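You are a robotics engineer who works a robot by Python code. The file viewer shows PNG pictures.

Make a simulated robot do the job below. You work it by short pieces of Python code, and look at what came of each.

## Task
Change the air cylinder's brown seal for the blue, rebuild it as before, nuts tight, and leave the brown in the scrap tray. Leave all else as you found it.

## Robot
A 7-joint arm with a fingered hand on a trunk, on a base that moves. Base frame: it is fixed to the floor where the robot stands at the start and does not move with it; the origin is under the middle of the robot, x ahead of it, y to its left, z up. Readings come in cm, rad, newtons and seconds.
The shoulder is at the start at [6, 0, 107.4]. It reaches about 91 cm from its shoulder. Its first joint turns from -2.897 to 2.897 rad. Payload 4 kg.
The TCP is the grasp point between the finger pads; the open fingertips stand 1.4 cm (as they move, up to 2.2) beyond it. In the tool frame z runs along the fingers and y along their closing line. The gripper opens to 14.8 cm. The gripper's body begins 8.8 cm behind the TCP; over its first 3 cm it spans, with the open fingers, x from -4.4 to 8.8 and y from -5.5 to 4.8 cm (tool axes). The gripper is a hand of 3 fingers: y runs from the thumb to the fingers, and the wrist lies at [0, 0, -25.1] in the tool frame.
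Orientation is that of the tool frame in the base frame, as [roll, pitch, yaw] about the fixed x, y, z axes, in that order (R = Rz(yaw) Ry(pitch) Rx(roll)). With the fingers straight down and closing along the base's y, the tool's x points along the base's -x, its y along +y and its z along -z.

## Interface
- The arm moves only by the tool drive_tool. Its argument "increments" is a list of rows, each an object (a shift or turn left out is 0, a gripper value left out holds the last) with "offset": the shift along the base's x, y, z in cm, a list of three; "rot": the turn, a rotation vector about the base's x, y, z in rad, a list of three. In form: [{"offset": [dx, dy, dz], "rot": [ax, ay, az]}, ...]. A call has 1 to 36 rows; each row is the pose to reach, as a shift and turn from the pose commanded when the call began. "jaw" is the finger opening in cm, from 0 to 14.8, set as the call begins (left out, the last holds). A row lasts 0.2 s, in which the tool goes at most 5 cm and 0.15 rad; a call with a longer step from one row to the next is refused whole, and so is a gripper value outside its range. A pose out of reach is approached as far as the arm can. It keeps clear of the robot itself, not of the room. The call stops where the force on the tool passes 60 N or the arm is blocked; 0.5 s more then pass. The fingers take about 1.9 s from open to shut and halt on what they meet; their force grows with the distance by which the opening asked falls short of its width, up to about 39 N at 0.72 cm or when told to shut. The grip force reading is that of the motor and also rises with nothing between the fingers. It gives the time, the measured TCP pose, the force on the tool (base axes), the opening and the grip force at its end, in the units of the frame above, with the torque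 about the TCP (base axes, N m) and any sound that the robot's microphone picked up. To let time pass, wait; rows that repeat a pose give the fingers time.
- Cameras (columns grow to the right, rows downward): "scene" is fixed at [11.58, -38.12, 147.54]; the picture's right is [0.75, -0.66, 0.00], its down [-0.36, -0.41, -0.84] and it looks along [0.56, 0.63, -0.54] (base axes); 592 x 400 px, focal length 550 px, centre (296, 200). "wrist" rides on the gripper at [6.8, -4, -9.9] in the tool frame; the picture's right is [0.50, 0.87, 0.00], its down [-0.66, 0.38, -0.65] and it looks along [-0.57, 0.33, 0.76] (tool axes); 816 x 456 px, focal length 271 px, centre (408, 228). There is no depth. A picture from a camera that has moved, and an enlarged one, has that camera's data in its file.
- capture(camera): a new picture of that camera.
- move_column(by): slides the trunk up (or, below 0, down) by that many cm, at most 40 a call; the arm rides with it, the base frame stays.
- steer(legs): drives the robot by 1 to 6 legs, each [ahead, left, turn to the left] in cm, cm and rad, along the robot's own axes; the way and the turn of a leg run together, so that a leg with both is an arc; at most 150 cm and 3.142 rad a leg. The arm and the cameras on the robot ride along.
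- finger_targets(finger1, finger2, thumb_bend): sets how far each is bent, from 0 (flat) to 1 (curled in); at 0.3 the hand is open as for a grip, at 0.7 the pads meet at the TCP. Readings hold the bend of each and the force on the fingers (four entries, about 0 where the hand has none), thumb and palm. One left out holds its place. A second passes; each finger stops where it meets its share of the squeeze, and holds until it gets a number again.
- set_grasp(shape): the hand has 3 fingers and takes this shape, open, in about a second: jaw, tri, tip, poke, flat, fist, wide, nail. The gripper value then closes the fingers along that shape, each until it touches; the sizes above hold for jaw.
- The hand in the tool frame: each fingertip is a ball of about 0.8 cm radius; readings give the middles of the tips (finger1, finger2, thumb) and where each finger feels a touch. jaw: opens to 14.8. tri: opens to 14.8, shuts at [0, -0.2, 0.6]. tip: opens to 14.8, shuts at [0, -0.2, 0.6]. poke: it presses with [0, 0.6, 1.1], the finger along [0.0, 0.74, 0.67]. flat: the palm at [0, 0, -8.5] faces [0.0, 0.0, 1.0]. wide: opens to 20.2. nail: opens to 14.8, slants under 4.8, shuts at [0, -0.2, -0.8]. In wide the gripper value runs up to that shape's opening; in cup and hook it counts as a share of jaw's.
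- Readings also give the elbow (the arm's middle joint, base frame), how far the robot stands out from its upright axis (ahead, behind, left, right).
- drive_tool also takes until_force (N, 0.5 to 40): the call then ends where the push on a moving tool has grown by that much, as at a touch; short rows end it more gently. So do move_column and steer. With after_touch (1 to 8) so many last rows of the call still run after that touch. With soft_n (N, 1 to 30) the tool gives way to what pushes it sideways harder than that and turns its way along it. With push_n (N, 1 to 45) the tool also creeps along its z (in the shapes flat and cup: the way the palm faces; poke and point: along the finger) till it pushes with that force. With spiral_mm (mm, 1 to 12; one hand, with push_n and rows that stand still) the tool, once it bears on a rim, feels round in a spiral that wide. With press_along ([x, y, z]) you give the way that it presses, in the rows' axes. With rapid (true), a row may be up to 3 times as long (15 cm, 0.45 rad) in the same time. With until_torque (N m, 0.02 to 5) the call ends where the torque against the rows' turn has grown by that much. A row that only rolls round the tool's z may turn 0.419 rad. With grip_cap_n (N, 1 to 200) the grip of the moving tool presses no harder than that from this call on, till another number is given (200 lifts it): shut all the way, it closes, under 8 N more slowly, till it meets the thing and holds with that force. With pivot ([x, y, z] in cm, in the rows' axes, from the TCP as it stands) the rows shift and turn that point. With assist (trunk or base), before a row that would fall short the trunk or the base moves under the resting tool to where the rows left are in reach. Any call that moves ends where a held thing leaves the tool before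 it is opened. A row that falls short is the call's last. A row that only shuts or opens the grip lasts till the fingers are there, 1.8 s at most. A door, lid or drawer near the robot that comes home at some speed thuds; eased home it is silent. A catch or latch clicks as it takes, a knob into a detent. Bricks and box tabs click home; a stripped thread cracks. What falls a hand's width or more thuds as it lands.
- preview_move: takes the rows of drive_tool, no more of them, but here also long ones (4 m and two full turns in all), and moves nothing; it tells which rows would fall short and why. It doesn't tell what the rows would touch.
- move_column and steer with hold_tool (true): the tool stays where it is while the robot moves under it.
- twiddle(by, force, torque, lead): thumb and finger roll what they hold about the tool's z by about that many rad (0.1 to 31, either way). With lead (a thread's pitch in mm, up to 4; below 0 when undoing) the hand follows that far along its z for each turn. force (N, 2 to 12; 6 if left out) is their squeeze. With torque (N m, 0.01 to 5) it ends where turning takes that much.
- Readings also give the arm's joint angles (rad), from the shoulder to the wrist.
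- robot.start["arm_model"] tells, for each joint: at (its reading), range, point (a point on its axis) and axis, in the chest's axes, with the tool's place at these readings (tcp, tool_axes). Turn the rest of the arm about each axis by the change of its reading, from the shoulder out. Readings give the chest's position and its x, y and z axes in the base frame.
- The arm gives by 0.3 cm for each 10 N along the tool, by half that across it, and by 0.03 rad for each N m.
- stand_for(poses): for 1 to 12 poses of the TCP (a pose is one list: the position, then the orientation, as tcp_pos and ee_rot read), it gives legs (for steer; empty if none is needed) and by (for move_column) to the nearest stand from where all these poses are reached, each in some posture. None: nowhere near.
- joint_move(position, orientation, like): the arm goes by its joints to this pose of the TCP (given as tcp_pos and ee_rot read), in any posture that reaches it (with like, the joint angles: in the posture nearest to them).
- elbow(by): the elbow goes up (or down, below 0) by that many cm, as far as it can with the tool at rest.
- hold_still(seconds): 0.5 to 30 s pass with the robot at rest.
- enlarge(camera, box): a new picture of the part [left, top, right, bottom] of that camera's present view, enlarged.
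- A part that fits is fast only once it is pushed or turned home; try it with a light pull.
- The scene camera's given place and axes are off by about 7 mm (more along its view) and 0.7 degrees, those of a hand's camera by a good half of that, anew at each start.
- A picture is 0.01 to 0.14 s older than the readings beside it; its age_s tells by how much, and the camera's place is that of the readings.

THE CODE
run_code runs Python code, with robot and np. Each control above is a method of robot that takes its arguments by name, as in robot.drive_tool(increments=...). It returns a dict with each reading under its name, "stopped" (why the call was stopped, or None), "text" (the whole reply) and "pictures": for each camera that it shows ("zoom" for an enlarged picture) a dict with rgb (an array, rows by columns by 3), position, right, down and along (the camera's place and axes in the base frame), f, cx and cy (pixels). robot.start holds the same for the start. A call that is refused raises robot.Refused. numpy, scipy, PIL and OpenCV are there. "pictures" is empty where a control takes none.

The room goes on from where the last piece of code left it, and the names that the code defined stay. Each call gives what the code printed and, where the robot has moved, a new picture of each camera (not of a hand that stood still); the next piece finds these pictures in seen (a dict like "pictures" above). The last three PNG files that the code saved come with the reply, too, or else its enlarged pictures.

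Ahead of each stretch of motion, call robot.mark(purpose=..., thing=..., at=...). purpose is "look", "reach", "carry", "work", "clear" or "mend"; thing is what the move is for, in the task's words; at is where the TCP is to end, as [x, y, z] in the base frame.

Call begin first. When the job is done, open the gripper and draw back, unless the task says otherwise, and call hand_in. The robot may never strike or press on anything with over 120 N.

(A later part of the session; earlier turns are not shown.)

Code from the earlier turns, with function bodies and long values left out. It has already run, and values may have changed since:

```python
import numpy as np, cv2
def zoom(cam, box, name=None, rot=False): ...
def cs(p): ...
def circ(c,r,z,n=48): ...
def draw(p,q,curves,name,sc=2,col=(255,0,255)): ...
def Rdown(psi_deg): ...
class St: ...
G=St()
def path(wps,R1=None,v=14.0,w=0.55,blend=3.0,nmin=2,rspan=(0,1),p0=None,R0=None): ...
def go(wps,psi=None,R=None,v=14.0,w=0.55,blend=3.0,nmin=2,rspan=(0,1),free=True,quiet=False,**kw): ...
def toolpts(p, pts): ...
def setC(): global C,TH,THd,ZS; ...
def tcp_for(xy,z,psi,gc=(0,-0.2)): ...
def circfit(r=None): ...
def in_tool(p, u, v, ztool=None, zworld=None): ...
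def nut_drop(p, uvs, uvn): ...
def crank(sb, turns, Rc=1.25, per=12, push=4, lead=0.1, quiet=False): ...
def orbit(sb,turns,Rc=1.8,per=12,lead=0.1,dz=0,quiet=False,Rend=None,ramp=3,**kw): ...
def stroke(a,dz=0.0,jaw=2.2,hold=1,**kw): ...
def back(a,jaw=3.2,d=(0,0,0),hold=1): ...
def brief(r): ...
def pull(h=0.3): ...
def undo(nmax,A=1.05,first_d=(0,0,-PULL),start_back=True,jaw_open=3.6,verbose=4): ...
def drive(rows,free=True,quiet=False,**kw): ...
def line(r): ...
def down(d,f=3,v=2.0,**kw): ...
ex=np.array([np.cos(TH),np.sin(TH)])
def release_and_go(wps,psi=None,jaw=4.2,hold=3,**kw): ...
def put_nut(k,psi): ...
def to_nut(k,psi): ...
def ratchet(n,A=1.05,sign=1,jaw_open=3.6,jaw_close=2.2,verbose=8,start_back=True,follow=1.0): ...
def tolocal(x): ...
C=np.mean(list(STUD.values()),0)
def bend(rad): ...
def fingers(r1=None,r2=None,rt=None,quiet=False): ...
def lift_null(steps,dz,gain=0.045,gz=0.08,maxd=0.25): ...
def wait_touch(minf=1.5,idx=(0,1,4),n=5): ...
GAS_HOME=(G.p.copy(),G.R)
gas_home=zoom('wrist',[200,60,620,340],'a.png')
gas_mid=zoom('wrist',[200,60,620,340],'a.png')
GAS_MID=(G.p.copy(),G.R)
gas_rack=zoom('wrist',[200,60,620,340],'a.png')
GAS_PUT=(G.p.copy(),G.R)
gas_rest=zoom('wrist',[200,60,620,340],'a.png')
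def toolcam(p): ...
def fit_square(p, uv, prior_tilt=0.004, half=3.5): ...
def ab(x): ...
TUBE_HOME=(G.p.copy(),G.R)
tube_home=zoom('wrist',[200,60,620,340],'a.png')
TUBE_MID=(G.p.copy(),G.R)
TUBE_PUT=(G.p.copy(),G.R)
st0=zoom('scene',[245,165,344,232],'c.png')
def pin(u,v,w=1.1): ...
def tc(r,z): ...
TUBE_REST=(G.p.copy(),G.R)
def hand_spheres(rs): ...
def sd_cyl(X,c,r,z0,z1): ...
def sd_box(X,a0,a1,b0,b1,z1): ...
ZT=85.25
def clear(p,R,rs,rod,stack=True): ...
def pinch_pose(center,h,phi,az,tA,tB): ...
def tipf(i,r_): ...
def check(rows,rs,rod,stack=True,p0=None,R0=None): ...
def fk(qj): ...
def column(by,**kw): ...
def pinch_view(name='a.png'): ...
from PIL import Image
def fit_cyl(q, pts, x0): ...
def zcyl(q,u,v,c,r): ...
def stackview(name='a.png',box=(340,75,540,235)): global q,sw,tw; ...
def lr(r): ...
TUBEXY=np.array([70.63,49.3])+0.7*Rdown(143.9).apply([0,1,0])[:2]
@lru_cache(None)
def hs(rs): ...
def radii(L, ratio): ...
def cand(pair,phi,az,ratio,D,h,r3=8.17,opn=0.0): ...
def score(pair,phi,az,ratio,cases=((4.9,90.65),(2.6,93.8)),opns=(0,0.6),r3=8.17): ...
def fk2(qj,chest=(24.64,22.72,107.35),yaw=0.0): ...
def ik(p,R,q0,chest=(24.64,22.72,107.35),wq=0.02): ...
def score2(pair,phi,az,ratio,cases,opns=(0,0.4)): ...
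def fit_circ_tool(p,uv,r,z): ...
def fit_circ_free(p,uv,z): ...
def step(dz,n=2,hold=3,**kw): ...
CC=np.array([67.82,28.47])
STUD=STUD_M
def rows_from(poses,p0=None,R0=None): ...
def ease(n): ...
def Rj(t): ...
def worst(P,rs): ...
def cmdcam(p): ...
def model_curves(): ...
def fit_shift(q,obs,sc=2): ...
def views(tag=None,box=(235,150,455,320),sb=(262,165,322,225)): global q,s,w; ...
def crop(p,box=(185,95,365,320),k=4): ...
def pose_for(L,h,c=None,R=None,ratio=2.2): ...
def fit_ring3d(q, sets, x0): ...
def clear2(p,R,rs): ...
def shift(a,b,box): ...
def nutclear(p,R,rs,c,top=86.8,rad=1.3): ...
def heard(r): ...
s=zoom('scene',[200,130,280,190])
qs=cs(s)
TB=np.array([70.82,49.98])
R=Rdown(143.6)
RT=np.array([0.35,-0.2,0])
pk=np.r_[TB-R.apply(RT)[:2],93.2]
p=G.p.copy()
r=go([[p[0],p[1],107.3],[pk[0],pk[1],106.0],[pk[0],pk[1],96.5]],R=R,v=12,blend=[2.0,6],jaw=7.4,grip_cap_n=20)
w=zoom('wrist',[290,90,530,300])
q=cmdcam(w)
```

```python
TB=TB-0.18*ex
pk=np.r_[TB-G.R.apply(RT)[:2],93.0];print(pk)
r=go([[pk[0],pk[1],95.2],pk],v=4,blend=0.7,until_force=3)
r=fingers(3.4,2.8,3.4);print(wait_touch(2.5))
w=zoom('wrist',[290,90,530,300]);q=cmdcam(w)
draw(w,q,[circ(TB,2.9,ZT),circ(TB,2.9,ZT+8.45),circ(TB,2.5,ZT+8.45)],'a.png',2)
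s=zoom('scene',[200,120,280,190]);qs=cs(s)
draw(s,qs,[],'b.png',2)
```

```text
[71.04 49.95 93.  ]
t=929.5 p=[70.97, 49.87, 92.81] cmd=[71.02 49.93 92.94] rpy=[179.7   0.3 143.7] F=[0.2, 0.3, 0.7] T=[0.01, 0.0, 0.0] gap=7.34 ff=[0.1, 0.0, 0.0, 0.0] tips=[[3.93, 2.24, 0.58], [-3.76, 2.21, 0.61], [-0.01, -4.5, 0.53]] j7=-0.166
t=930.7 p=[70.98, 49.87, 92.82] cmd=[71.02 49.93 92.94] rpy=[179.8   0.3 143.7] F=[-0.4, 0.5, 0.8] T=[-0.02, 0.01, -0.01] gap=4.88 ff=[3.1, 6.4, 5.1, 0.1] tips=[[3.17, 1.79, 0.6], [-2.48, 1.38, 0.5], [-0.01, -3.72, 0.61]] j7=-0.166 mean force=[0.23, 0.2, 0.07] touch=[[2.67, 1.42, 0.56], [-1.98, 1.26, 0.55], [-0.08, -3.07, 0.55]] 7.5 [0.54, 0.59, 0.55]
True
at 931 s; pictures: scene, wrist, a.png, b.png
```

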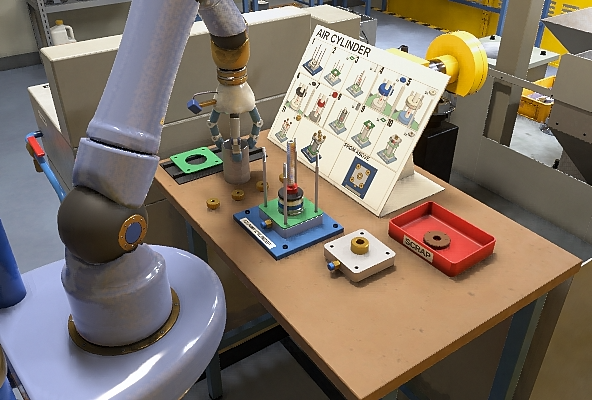

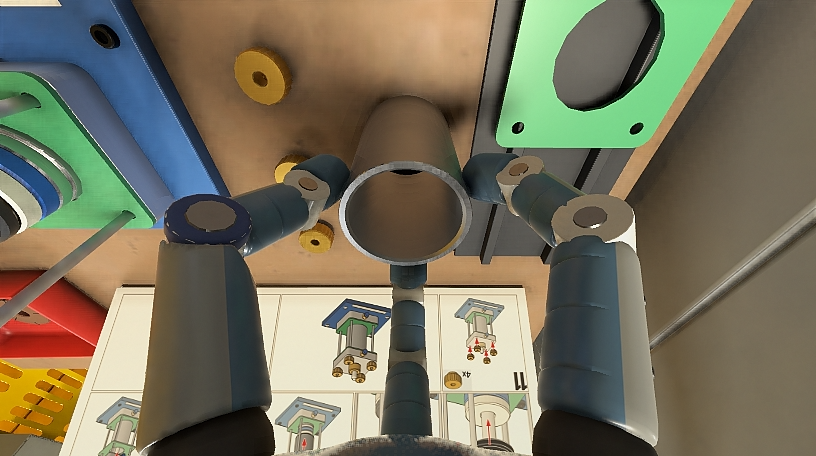

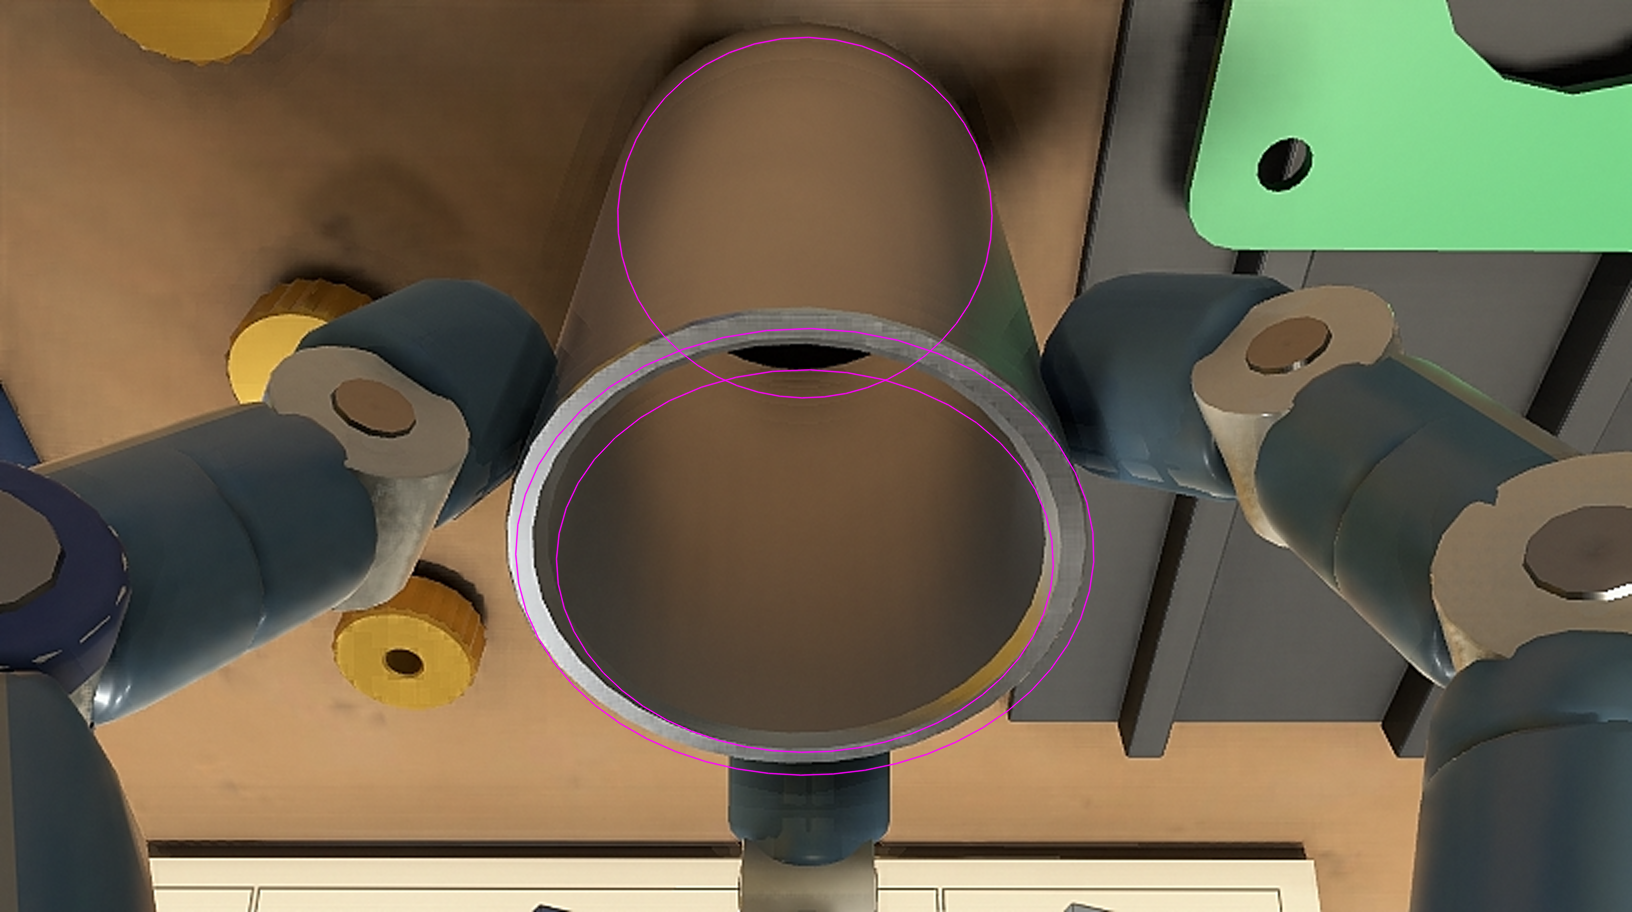

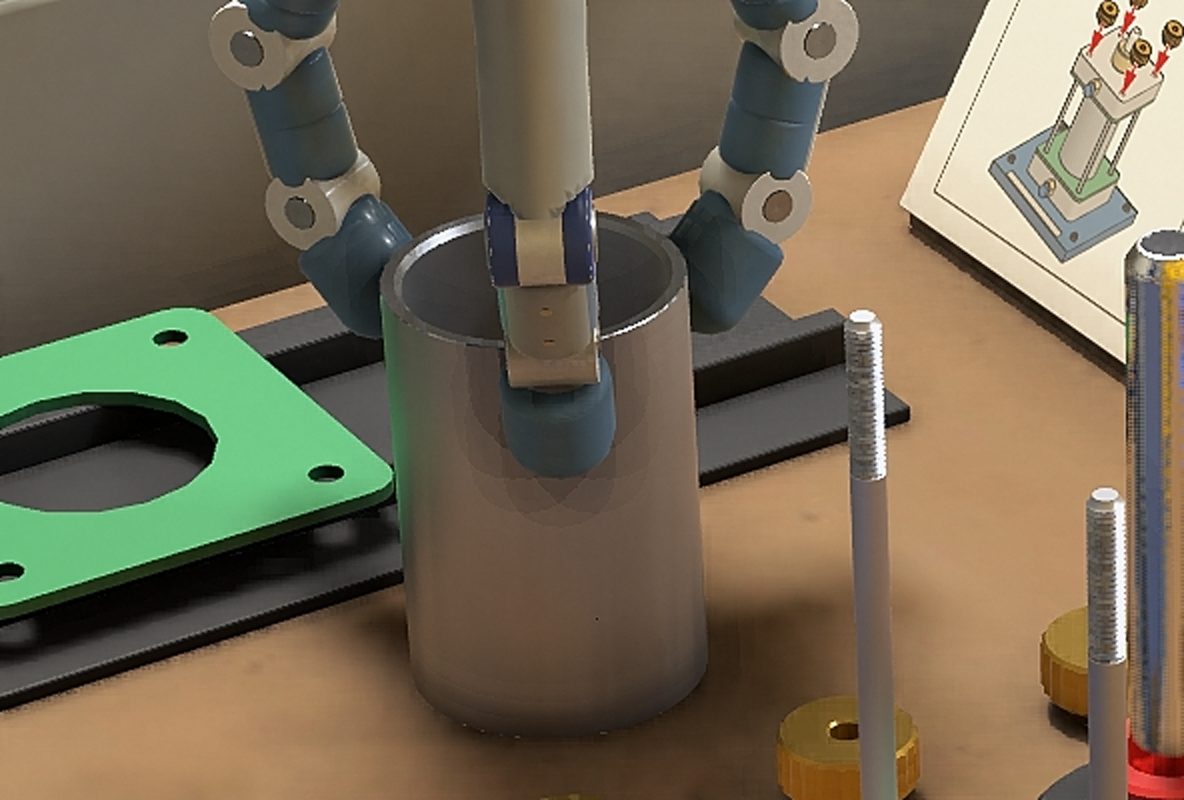

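```python
w_t0=w
RT=np.array([0.5,-0.33,0]);R=Rdown(143.6)
tg=np.r_[CC-R.apply(RT)[:2],104.5];print(tg)
robot.mark(purpose='carry',thing='tube',at=[float(tg[0]),float(tg[1]),96.8])
p=G.p.copy()
wps=[[p[0],p[1],113.2],[tg[0],tg[1],113.2],[tg[0],tg[1],108.5]]
rows=path(wps,R,v=9,blend=[6,1.2])
pv=robot.preview_move(increments=rows);print(len(rows),pv['text'][:300])
for x in rows[::2]: print((G.p+x['offset']).round(1),end=' ')
```

```text
[ 68.42  28.44 104.5 ]
25 every row is in reach
fingertips at the last pose, as now bent (base frame): [[66.8, 31.7, 107.9], [71.2, 28.1, 107.9], [66.1, 25.4, 107.9]]
[71.  49.9 93.7] [71.  49.9 95.9] [71.  49.9 99. ] [ 71.   49.9 102.7] [ 71.   49.9 106.9] [ 70.9  48.8 111.2] [ 70.4  44.8 113.1] [ 69.9  40.3 113.2] [ 69.3  35.9 113.2] [ 68.8  32.  113.2] [ 68.4  28.7 112.9] [ 68.4  28.4 110.2] [ 68.4  28.4 108.5]
at 931 s; pictures: scene, wrist
```

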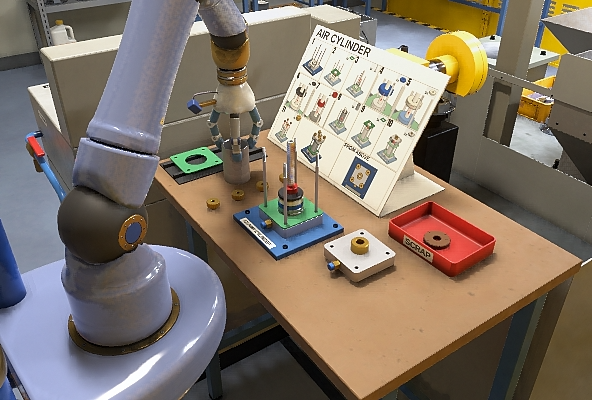

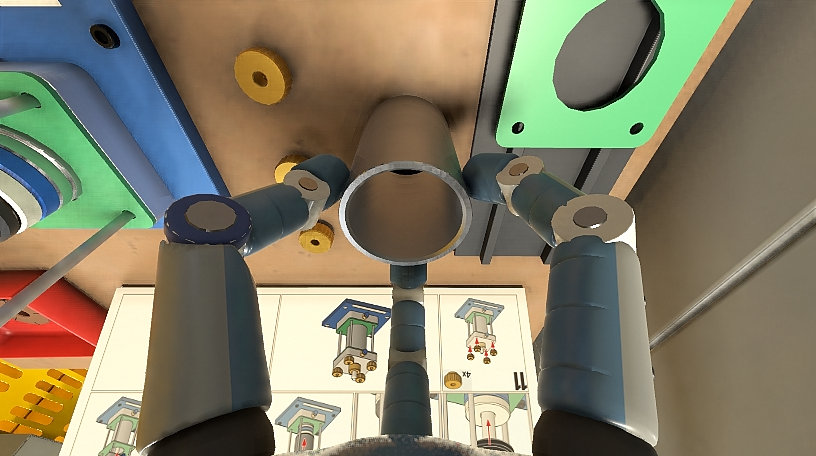

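```python
wps=[[p[0],p[1],113.4],[tg[0],tg[1],113.4],[tg[0],tg[1],103.0]]
r=go(wps,R=R,v=9,blend=[6,1.5])
w=zoom('wrist',[290,60,530,300]);q=cmdcam(w)
zb=G.p[2]-7.65
draw(w,q,[circ(CC,2.9,zb),circ(CC,2.9,zb+8.45),circ(CC,2.45,92.8)]+[circ(STUD[k],0.17,101.72,16) for k in STUD],'a.png',2)
s=zoom('scene',[245,125,345,230]);qs=cs(s)
draw(s,qs,[circ(C,2.9,zb),circ(C,2.9,zb+8.45),circ(C,2.45,92.8)],'b.png',2)
```

```text
t=936.7 p=[68.47, 28.35, 103.02] cmd=[ 68.43  28.42 103.  ] rpy=[179.7   0.3 143.7] F=[0.6, 0.1, -0.5] T=[0.0, -0.02, 0.02] gap=4.91 ff=[3.5, 6.2, 6.0, 0.0] tips=[[3.18, 1.9, 0.62], [-2.48, 1.38, 0.5], [0.01, -3.68, 0.7]] j7=-0.761 touch=[[2.64, 1.52, 0.62], [-2.02, 1.17, 0.62], [0.06, -3.17, 0.61]]
at 937 s; pictures: scene, wrist, a.png, b.png
```

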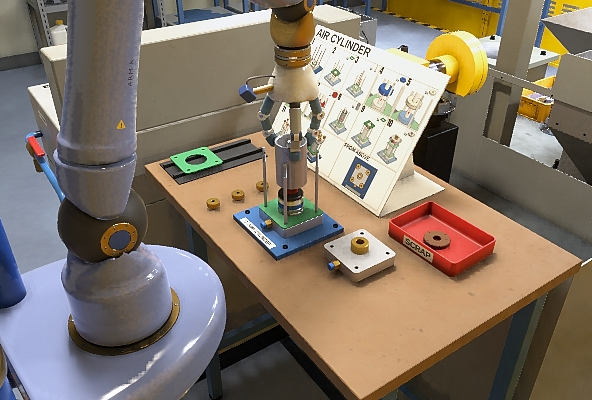

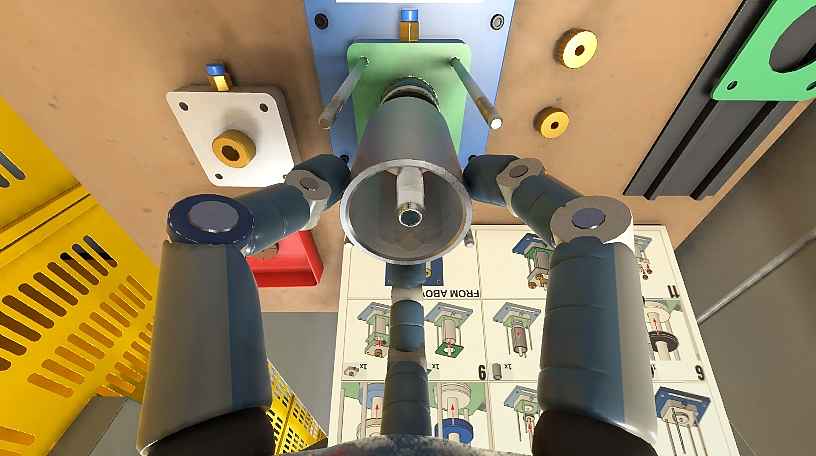

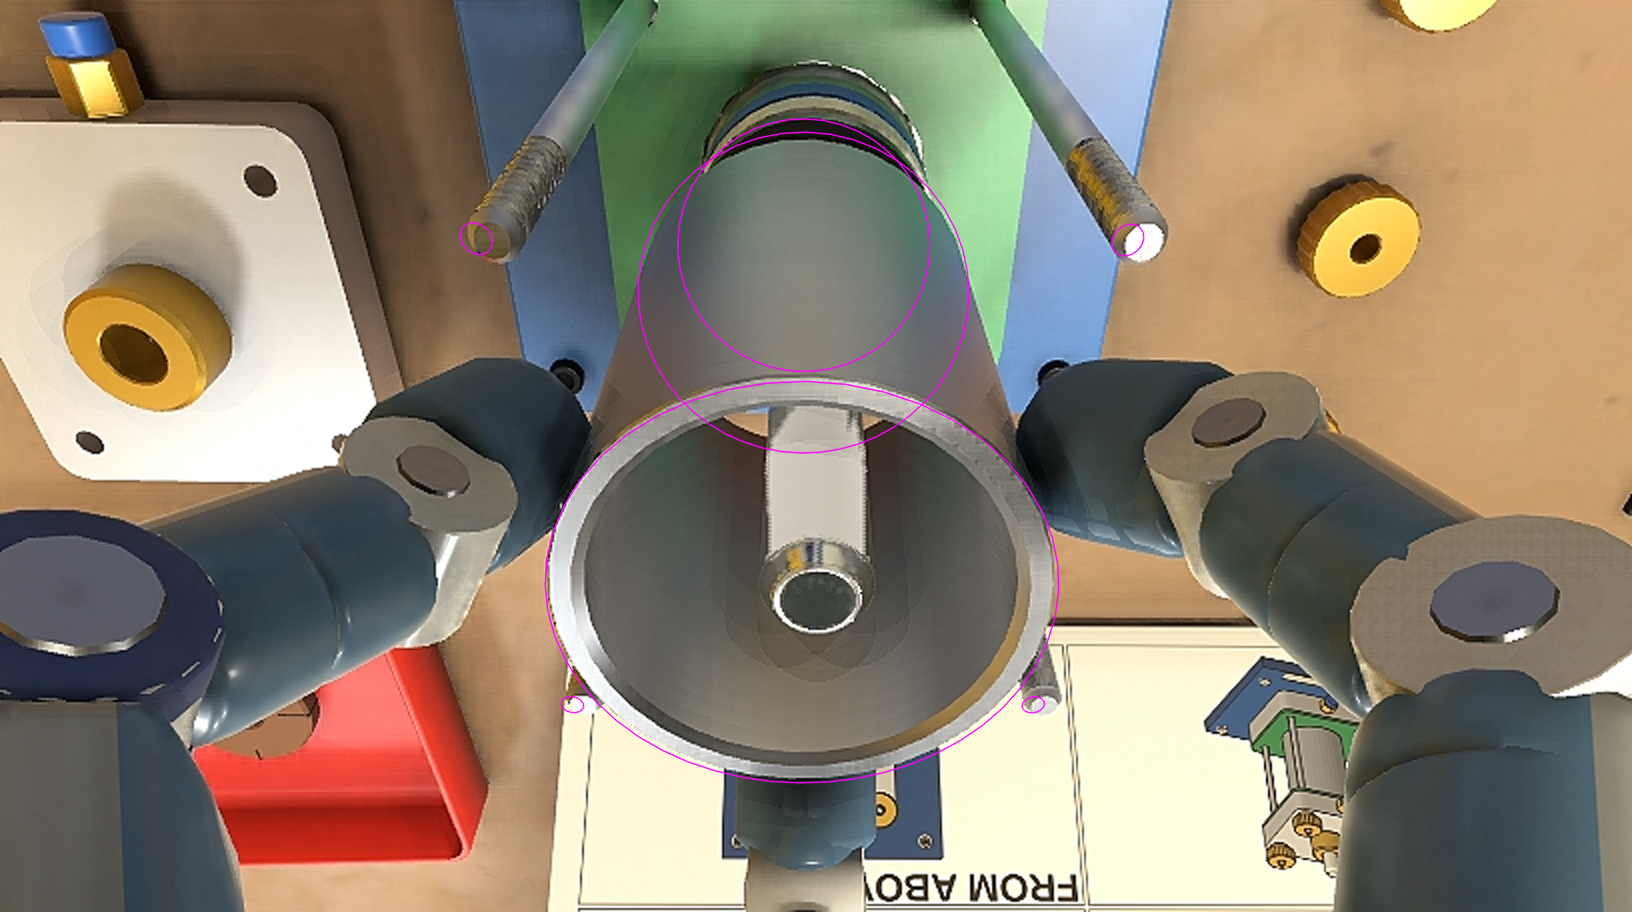

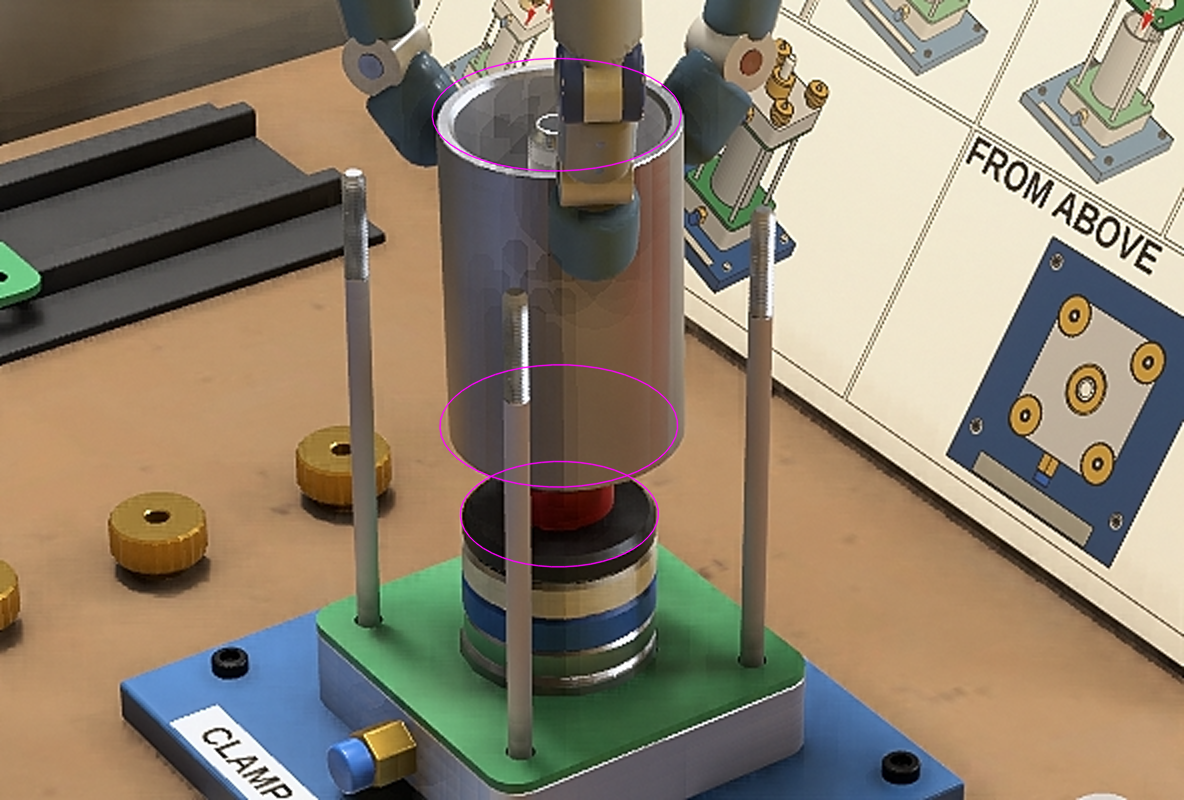

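```python
n=12
rows=[dict(offset=[-0.03*min(1,(i+1)/2),0.09*min(1,(i+1)/2),-4.2*(i+1)/n]) for i in range(n)]
r=drive(rows,until_force=4.0,free=False)
w=zoom('wrist',[290,60,530,300]);q=cmdcam(w)
zb=G.p[2]-7.65
draw(w,q,[circ(STUD[k],0.17,101.72,16) for k in STUD],'a.png',2)
s=zoom('scene',[245,125,345,230]);qs=cs(s)
draw(s,qs,[circ(C,2.9,zb)],'b.png',2)
```

```text
t=939.6 p=[68.26, 28.32, 98.63] cmd=[68.4  28.51 98.8 ] rpy=[179.7   0.3 143.7] F=[-0.4, 0.3, -1.2] T=[0.02, -0.07, 0.03] gap=4.91 ff=[3.8, 6.4, 5.7, 0.0] tips=[[3.11, 1.95, 0.57], [-2.48, 1.38, 0.5], [0.01, -3.68, 0.7]] j7=-0.747 touch=[[2.69, 1.46, 0.64], [-1.98, 1.22, 0.61], [0.02, -3.07, 0.59]]
at 940 s; pictures: scene, wrist, a.png, b.png
```

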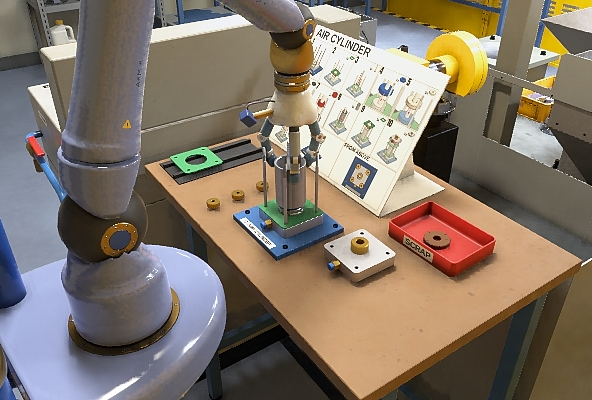

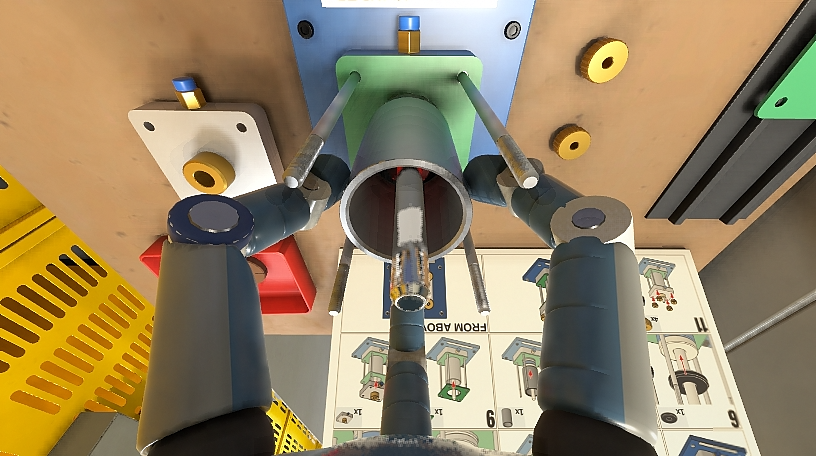

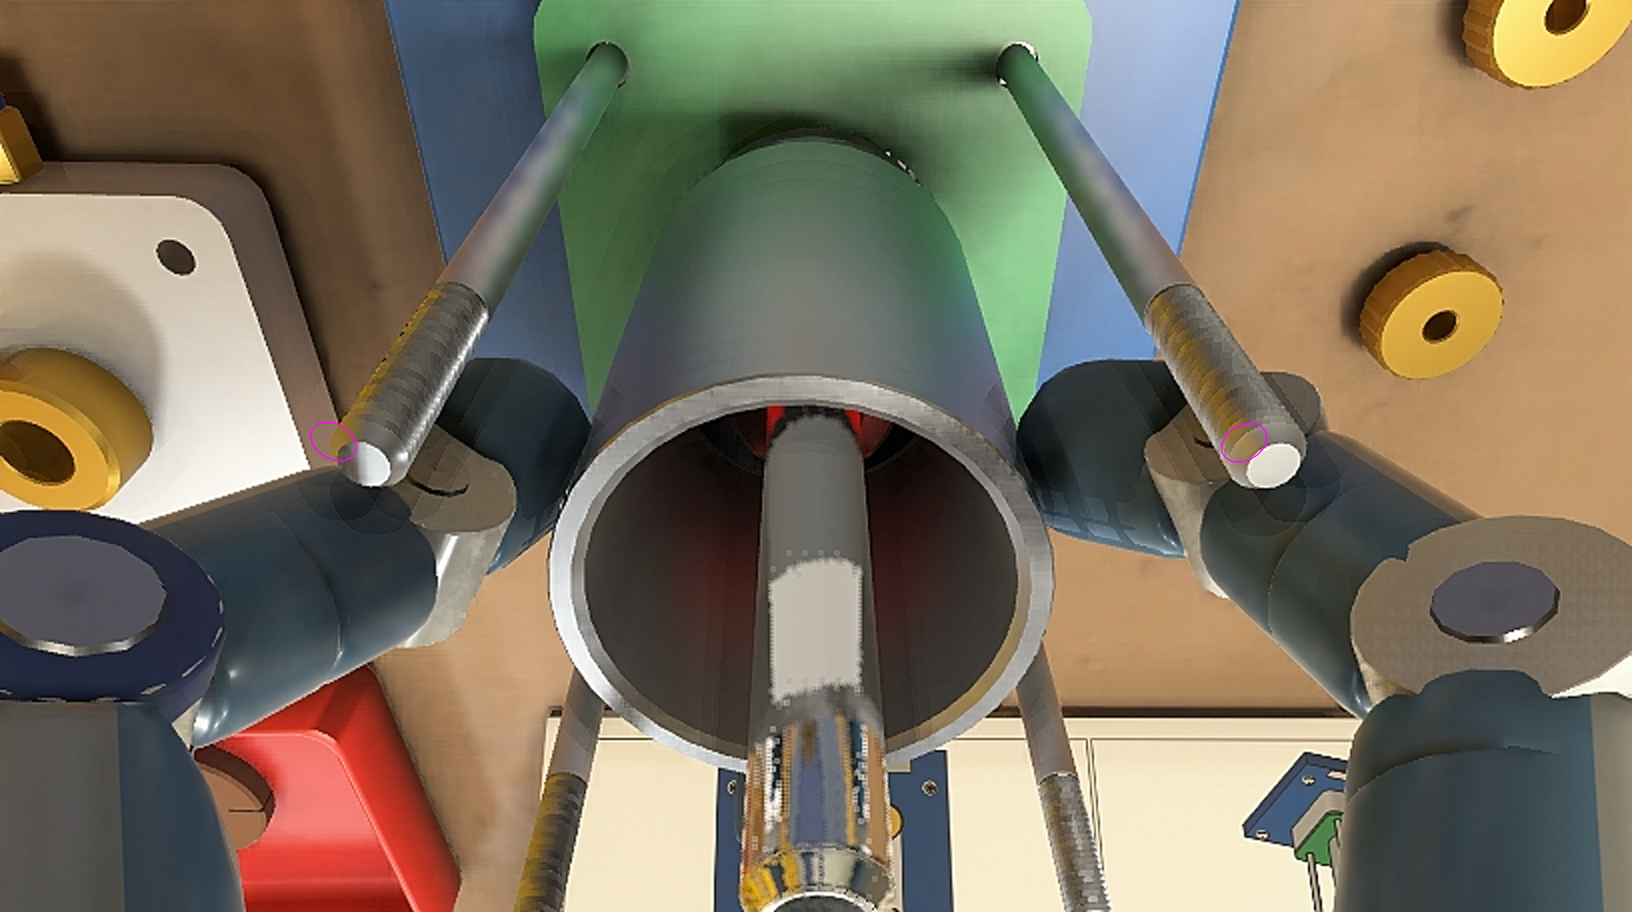

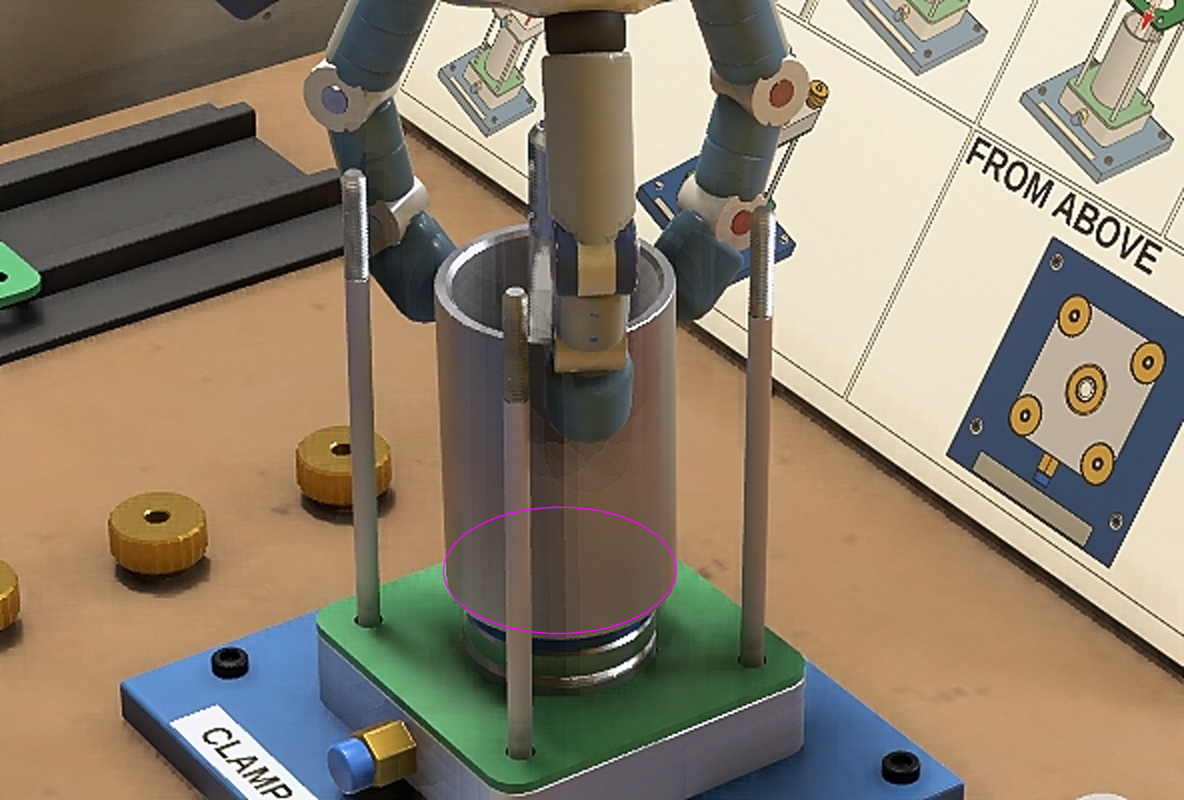

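```python
n=10
rows=[dict(offset=[0.05*min(1,(i+1)/2),0.08*min(1,(i+1)/2),-2.7*(i+1)/n]) for i in range(n)]
r=drive(rows,until_force=6.0,free=False);print(heard(r))
w=zoom('wrist',[290,60,530,300]);q=cmdcam(w)
draw(w,q,[circ(STUD[k],0.17,101.72,16) for k in STUD],'a.png',2)
s=zoom('scene',[245,125,345,230]);qs=cs(s)
draw(s,qs,[circ(C,2.9,89.05)],'b.png',2)
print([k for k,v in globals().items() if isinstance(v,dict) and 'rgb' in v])
```

```text
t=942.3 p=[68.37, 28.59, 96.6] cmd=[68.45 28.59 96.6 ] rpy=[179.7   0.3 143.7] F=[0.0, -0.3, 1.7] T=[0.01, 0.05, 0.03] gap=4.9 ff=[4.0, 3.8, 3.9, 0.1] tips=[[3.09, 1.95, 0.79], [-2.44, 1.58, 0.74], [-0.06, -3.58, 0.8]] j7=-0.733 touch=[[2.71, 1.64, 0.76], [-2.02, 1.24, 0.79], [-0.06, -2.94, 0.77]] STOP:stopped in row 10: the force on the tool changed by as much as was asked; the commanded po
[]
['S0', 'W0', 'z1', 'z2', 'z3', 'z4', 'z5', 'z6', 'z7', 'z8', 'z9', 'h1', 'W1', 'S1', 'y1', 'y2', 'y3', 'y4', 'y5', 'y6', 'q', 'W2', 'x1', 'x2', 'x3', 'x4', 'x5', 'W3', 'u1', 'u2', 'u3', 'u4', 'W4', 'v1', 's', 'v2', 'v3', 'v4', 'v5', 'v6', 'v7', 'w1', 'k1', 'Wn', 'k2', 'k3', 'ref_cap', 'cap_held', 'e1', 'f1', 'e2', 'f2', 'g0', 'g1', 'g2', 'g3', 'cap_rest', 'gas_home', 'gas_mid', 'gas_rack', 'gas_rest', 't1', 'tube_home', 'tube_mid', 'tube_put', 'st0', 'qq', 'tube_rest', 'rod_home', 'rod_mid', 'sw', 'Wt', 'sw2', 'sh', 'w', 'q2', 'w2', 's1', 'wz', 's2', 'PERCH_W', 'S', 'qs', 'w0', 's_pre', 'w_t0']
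at 942 s; pictures: scene, wrist, a.png, b.png
```

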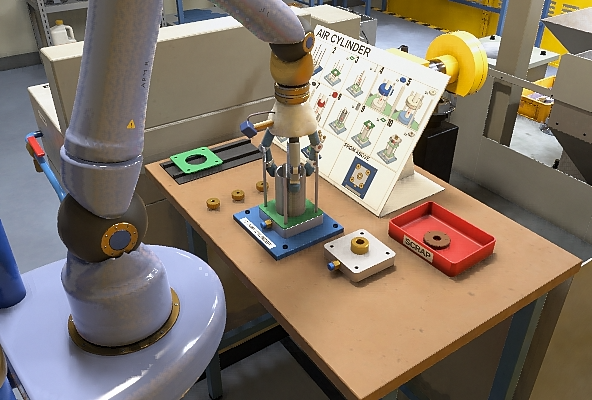

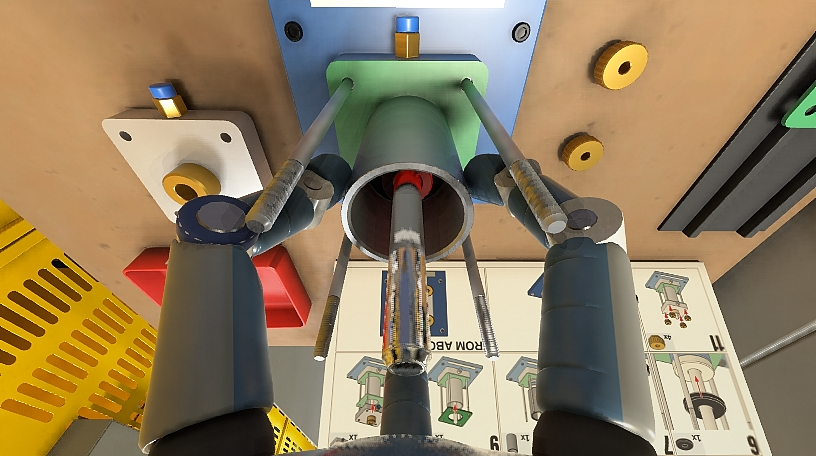

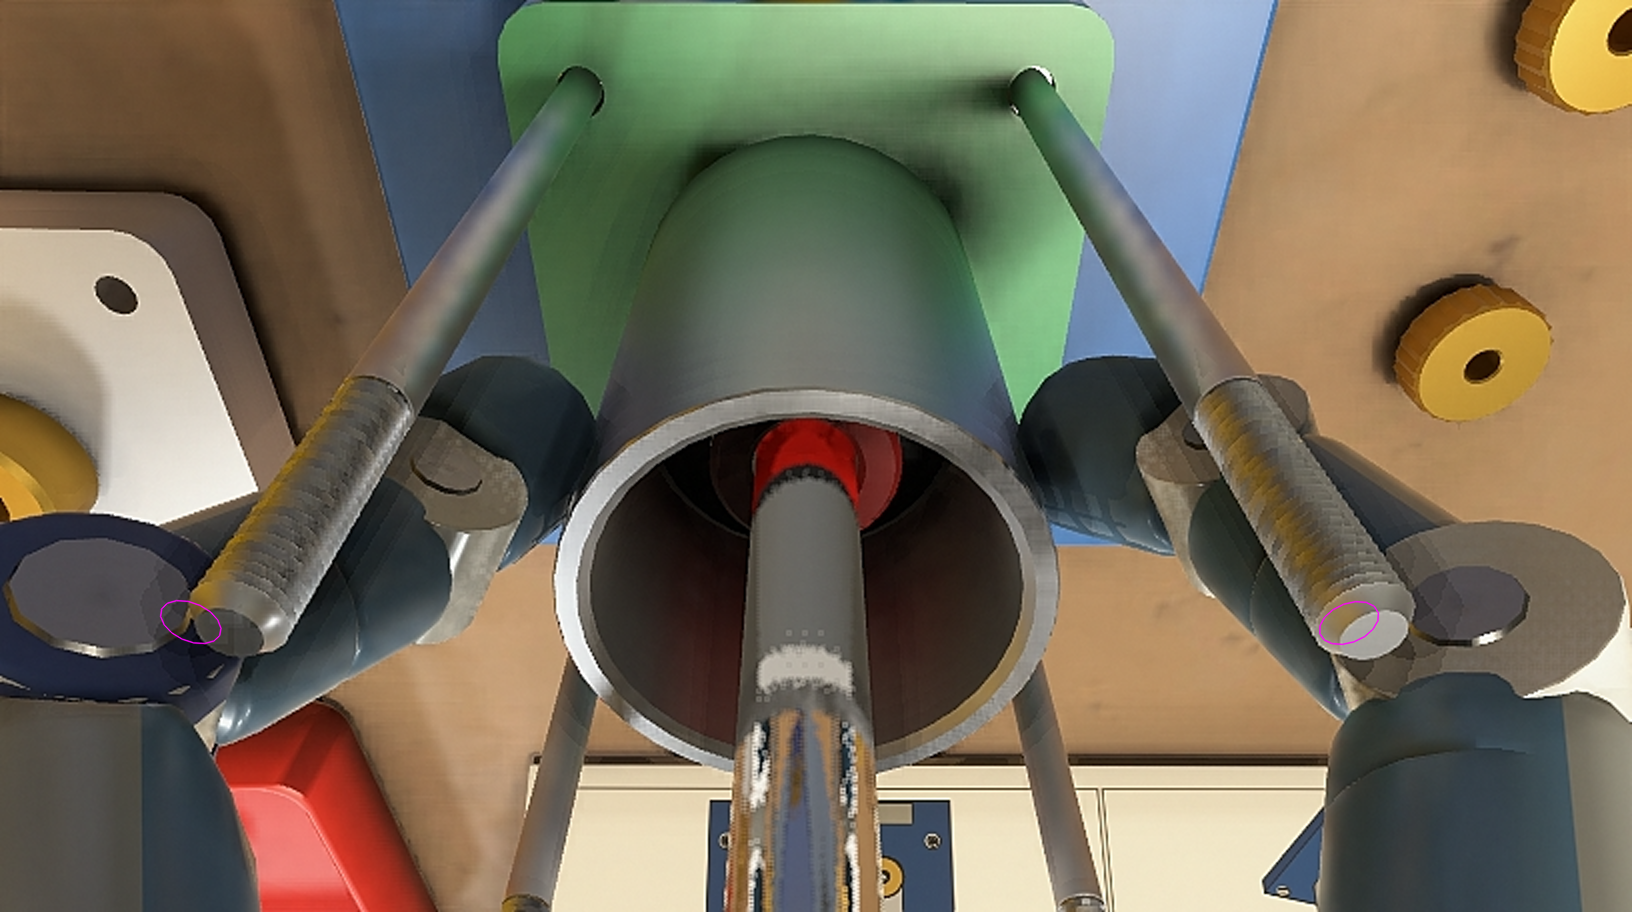

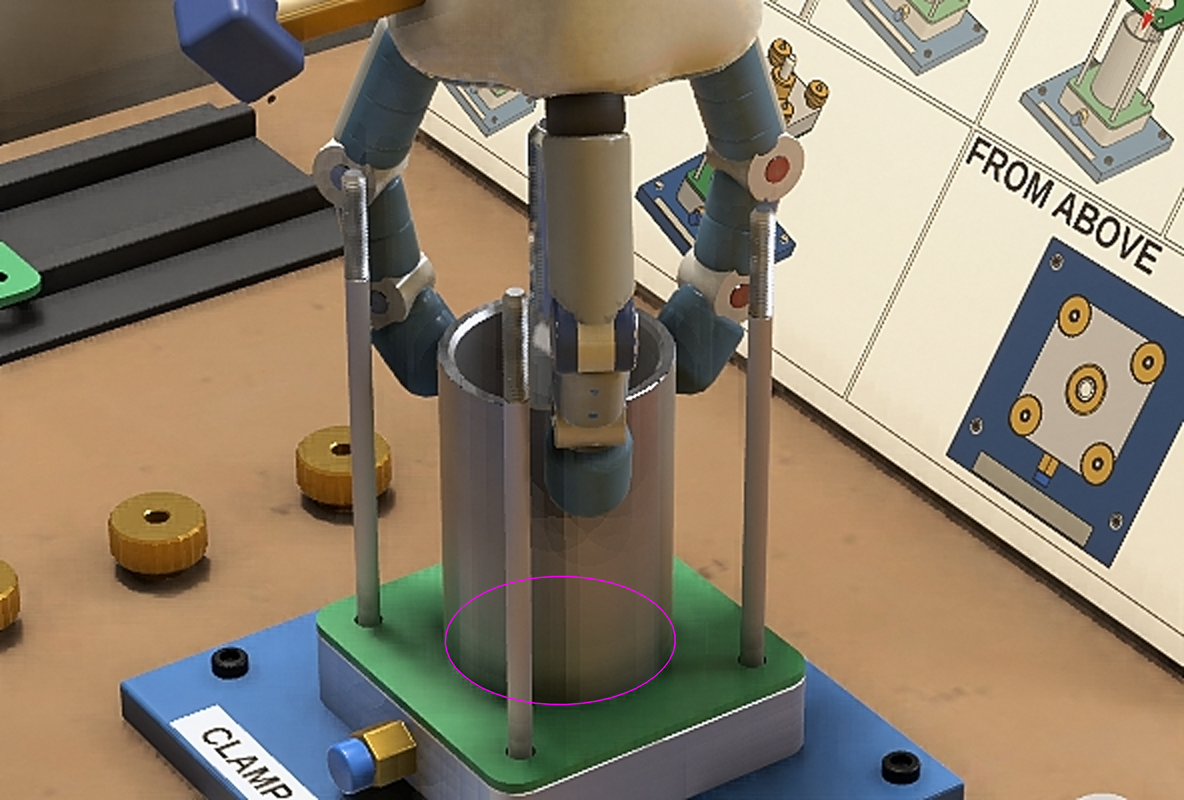

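```python
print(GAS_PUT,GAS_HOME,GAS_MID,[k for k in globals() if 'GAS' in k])
for k in ('gas_home','gas_mid','gas_rack','gas_rest','tube_home'): print(k,globals()[k]['f'],globals()[k]['cx'],globals()[k]['cy'],globals()[k]['position'])
Image.fromarray(np.vstack([np.hstack([gas_home['rgb'],gas_mid['rgb']]),np.hstack([gas_rack['rgb'],gas_rest['rgb']])])).save('a.png')
Image.fromarray(tube_home['rgb']).save('b.png')
s=zoom('scene',[155,130,275,195]);Image.fromarray(s['rgb']).resize((1184,800),Image.LANCZOS).save('c.png')
```

```text
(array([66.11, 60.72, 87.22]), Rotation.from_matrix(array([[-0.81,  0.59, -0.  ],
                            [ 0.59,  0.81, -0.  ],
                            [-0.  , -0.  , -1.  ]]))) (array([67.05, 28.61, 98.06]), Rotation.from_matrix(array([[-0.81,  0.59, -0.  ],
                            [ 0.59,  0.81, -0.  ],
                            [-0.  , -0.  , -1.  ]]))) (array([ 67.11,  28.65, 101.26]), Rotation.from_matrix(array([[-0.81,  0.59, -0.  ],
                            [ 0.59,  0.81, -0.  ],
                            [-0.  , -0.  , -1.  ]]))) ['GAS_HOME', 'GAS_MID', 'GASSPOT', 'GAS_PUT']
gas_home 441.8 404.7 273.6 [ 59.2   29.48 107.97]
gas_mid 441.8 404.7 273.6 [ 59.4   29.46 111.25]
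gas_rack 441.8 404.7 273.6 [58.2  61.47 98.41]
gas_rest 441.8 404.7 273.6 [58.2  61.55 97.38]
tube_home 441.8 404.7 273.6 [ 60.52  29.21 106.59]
at 942 s; pictures: a.png, b.png, c.png
```

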